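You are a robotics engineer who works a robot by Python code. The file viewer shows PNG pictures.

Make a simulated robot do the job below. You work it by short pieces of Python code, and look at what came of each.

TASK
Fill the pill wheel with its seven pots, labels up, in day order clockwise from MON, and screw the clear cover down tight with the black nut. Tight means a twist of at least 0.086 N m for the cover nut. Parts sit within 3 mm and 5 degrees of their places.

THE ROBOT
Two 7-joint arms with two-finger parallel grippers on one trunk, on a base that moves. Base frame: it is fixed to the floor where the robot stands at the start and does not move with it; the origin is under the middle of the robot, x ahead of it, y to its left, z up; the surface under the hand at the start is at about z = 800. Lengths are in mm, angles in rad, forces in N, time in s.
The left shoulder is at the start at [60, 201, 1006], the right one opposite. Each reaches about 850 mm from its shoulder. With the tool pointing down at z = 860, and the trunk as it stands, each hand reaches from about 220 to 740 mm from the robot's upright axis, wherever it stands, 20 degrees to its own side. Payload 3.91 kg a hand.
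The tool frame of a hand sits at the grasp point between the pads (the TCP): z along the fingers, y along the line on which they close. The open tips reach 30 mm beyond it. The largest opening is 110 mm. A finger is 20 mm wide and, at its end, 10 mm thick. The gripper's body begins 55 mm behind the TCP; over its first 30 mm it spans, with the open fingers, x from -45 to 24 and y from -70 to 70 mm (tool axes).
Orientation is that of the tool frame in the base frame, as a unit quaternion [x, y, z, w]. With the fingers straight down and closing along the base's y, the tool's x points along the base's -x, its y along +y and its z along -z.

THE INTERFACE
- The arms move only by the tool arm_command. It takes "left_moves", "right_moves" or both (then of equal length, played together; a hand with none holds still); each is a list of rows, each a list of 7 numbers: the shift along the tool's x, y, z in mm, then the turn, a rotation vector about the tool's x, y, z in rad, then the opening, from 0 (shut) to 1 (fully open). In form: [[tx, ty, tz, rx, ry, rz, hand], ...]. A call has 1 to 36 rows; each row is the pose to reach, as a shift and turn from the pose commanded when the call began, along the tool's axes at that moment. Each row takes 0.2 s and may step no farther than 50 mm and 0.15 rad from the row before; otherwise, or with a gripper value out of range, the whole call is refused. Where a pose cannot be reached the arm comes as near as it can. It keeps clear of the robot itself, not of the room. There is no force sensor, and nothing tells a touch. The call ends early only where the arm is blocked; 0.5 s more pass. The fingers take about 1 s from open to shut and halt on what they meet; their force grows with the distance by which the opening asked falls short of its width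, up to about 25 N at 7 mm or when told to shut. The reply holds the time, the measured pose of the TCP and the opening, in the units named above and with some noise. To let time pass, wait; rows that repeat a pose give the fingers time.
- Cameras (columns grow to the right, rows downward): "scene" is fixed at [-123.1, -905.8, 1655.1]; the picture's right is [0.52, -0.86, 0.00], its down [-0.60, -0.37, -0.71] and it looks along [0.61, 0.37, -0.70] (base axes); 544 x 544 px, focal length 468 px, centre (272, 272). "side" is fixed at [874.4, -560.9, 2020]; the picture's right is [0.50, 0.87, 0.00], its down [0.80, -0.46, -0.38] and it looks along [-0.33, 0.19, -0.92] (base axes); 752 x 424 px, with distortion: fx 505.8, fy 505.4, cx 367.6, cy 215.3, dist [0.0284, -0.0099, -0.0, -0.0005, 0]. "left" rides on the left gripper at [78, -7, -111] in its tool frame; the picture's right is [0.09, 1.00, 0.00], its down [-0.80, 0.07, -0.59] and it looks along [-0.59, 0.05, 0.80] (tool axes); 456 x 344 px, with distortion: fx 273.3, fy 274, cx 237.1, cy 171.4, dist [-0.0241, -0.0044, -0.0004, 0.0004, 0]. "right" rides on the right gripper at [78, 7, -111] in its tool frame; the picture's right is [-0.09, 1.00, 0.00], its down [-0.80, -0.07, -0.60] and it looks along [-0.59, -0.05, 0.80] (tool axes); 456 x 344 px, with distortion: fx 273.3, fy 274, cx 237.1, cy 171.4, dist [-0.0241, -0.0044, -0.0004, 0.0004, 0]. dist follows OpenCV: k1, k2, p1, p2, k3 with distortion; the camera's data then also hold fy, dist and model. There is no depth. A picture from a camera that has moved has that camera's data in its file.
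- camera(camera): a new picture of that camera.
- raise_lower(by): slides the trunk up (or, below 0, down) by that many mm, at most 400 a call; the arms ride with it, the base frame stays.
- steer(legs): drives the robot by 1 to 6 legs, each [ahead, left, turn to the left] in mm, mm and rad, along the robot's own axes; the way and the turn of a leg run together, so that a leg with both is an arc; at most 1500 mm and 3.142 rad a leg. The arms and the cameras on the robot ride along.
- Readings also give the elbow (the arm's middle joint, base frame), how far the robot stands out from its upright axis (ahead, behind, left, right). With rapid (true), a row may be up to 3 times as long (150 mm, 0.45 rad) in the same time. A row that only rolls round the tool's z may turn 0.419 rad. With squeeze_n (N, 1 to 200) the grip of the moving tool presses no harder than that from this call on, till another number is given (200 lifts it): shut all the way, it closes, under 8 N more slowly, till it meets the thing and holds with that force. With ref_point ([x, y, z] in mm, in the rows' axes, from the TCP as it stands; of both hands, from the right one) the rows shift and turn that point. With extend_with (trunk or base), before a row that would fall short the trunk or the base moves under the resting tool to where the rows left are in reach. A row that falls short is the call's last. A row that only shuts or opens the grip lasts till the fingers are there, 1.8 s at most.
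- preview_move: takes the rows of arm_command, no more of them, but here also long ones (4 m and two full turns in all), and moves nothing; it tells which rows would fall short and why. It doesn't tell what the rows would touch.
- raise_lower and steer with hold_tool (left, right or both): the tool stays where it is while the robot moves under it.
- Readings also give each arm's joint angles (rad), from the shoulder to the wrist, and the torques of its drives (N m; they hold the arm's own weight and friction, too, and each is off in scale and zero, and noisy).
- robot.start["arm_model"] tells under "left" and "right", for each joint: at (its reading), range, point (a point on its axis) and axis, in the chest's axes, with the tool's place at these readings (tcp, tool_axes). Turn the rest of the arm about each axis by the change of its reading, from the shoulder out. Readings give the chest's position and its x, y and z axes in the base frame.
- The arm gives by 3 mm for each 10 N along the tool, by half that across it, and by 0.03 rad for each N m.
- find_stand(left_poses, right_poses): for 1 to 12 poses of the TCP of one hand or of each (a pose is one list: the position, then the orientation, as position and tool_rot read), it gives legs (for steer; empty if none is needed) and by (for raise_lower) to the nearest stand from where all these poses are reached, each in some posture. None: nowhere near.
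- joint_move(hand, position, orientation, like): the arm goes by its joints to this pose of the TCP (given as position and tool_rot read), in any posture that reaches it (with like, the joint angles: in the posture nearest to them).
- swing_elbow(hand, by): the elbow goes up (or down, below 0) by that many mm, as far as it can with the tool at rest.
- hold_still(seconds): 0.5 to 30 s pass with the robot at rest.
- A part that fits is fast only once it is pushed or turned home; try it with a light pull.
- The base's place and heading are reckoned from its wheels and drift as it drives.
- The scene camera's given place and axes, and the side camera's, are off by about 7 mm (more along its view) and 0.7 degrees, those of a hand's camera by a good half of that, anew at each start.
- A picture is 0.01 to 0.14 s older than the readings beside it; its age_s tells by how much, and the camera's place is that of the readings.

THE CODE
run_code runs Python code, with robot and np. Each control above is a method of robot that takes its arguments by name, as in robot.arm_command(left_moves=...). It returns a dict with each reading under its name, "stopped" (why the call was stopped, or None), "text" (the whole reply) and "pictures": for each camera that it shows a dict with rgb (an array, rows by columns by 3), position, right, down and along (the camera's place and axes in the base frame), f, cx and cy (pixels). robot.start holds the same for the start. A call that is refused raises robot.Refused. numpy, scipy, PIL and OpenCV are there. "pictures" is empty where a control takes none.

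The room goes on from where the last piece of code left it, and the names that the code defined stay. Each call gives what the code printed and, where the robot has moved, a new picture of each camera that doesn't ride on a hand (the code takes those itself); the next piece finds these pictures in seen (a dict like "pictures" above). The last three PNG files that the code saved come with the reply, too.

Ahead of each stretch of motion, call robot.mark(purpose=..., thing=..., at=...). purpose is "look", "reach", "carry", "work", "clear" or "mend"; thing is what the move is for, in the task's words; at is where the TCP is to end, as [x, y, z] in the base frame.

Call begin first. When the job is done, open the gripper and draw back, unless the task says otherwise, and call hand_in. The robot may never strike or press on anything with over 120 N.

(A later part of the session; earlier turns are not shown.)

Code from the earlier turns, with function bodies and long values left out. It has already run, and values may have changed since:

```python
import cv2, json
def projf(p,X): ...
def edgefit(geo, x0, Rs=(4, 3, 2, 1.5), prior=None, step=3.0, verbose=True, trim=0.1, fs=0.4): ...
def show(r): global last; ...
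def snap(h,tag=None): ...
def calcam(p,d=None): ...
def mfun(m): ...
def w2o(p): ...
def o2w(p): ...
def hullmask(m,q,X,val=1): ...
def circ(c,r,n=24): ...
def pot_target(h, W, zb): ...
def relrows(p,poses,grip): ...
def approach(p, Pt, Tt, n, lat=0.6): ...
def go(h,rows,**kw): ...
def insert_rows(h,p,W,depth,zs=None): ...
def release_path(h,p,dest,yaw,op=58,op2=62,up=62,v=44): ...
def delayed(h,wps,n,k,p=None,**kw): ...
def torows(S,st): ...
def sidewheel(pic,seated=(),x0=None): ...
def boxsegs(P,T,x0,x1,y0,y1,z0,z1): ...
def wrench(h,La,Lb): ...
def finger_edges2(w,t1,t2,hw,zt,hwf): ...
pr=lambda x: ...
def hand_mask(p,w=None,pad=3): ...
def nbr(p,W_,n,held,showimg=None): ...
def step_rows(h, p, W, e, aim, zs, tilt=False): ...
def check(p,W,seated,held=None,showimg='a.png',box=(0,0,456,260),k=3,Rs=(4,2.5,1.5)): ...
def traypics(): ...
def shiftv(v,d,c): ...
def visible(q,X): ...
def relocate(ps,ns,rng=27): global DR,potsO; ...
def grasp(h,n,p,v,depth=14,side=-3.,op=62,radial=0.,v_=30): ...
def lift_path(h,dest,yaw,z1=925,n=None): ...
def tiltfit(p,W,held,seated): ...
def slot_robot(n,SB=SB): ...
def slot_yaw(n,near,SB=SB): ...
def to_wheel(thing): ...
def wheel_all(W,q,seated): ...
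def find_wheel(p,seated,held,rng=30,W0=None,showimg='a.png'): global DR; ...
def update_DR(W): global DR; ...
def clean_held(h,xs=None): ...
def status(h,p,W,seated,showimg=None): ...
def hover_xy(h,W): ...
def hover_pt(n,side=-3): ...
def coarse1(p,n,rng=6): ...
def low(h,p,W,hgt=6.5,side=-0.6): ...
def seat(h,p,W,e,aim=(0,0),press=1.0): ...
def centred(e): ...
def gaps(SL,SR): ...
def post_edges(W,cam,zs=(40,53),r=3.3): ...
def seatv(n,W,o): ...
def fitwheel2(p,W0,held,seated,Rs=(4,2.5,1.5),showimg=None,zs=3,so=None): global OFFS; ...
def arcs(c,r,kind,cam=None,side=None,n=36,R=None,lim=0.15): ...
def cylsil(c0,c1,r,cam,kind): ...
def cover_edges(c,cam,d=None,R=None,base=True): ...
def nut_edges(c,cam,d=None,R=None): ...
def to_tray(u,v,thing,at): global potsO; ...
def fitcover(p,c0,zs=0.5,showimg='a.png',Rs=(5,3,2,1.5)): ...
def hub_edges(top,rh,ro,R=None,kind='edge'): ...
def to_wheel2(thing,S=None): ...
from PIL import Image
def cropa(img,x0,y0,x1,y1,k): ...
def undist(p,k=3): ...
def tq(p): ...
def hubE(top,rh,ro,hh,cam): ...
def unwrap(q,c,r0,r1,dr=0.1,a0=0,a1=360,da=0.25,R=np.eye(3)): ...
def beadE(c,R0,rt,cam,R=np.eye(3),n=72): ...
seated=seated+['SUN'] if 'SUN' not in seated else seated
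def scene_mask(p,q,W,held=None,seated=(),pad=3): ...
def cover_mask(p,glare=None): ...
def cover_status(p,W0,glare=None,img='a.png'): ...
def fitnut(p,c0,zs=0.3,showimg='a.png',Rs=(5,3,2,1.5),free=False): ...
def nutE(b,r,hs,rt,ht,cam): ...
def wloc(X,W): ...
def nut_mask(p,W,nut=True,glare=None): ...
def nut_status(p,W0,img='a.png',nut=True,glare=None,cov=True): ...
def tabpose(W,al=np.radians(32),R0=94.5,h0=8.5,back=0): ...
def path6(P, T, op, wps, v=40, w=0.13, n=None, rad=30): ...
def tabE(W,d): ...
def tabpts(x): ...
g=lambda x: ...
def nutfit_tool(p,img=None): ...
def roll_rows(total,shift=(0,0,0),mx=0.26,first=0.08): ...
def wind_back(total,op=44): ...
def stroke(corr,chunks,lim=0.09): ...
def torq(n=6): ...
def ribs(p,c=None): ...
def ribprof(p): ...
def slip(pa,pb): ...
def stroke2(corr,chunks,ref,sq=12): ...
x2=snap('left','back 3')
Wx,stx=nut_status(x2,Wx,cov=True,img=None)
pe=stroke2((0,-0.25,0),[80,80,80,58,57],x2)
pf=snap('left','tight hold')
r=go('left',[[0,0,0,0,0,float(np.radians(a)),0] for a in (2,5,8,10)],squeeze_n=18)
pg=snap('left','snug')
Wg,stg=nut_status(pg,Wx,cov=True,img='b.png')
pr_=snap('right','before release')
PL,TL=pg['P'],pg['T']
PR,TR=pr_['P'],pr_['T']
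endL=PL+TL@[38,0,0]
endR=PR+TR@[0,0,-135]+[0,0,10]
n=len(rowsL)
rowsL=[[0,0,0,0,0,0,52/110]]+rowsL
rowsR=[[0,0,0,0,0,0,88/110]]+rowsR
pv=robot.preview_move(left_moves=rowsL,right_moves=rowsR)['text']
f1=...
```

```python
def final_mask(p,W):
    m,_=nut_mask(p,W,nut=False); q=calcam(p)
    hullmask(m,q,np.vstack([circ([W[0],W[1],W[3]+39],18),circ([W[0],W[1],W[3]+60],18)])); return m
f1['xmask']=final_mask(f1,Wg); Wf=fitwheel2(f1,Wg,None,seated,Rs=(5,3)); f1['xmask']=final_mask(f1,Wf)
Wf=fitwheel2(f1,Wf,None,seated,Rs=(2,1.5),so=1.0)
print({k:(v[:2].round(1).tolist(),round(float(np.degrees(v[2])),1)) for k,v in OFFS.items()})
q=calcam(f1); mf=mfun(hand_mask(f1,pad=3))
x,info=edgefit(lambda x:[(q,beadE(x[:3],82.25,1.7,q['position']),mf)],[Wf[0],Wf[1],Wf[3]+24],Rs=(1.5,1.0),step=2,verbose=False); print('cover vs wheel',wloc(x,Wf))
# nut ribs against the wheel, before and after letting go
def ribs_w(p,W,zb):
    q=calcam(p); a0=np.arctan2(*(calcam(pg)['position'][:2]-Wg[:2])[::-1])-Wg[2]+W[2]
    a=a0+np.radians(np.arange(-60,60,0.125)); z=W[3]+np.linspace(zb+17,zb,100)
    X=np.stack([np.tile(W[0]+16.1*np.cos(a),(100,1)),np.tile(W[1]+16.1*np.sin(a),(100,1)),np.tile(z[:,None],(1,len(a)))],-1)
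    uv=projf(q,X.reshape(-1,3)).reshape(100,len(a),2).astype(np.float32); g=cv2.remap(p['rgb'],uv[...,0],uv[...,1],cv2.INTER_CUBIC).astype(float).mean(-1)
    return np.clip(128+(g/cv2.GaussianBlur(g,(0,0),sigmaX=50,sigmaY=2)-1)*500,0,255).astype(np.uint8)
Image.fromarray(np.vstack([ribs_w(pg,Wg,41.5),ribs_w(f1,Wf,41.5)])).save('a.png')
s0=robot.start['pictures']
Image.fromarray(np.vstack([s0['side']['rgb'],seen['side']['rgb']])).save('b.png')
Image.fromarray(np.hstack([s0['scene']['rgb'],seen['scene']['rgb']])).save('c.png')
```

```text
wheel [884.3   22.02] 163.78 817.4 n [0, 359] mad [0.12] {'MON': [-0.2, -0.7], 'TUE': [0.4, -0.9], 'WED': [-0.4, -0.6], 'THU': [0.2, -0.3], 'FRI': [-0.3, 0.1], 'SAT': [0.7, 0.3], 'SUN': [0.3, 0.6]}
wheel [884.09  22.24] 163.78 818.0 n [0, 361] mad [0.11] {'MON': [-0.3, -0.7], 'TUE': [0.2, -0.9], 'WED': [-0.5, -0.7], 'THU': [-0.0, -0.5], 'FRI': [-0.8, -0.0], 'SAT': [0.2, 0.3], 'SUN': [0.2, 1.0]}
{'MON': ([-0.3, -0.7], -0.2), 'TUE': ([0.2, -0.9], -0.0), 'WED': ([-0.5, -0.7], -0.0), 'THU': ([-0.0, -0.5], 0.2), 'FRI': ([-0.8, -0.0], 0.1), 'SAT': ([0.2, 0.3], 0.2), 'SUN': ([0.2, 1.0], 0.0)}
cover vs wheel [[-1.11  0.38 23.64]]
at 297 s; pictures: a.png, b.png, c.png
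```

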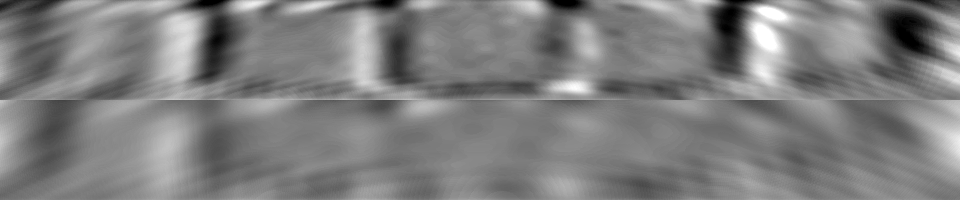

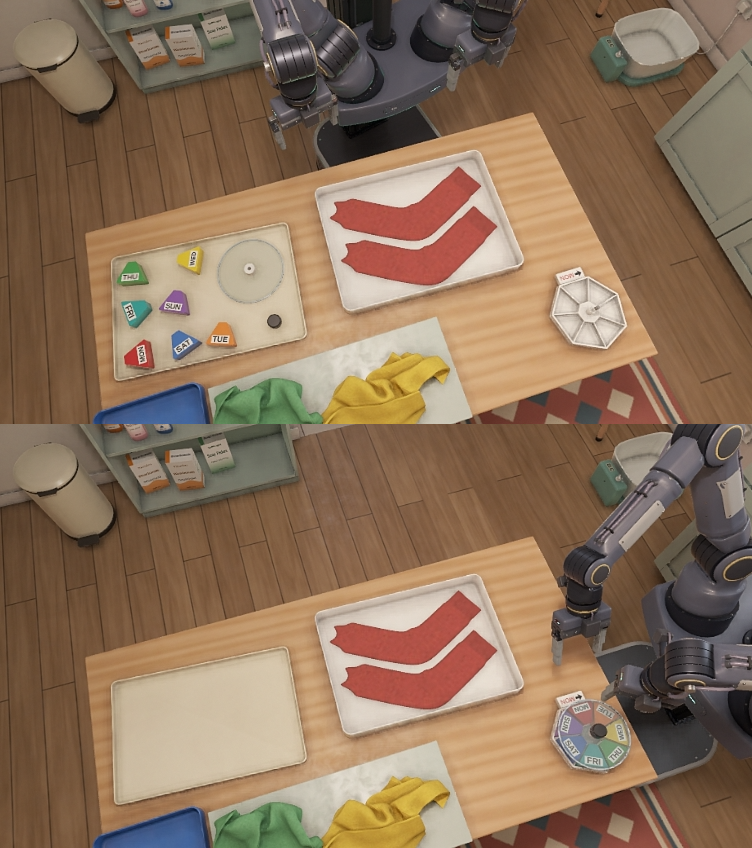

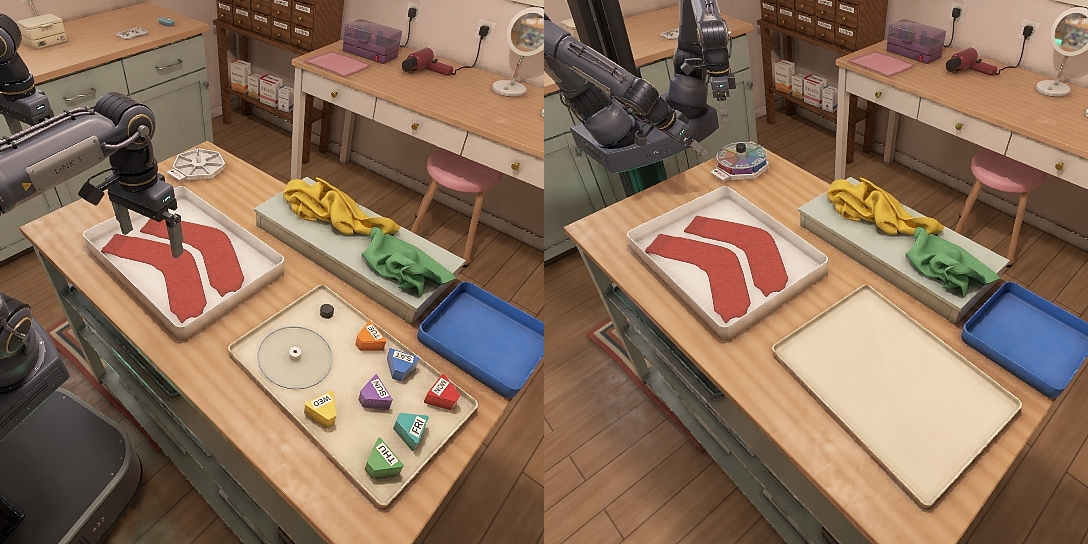

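Request:
hand_in()

```text
Handed in.
```

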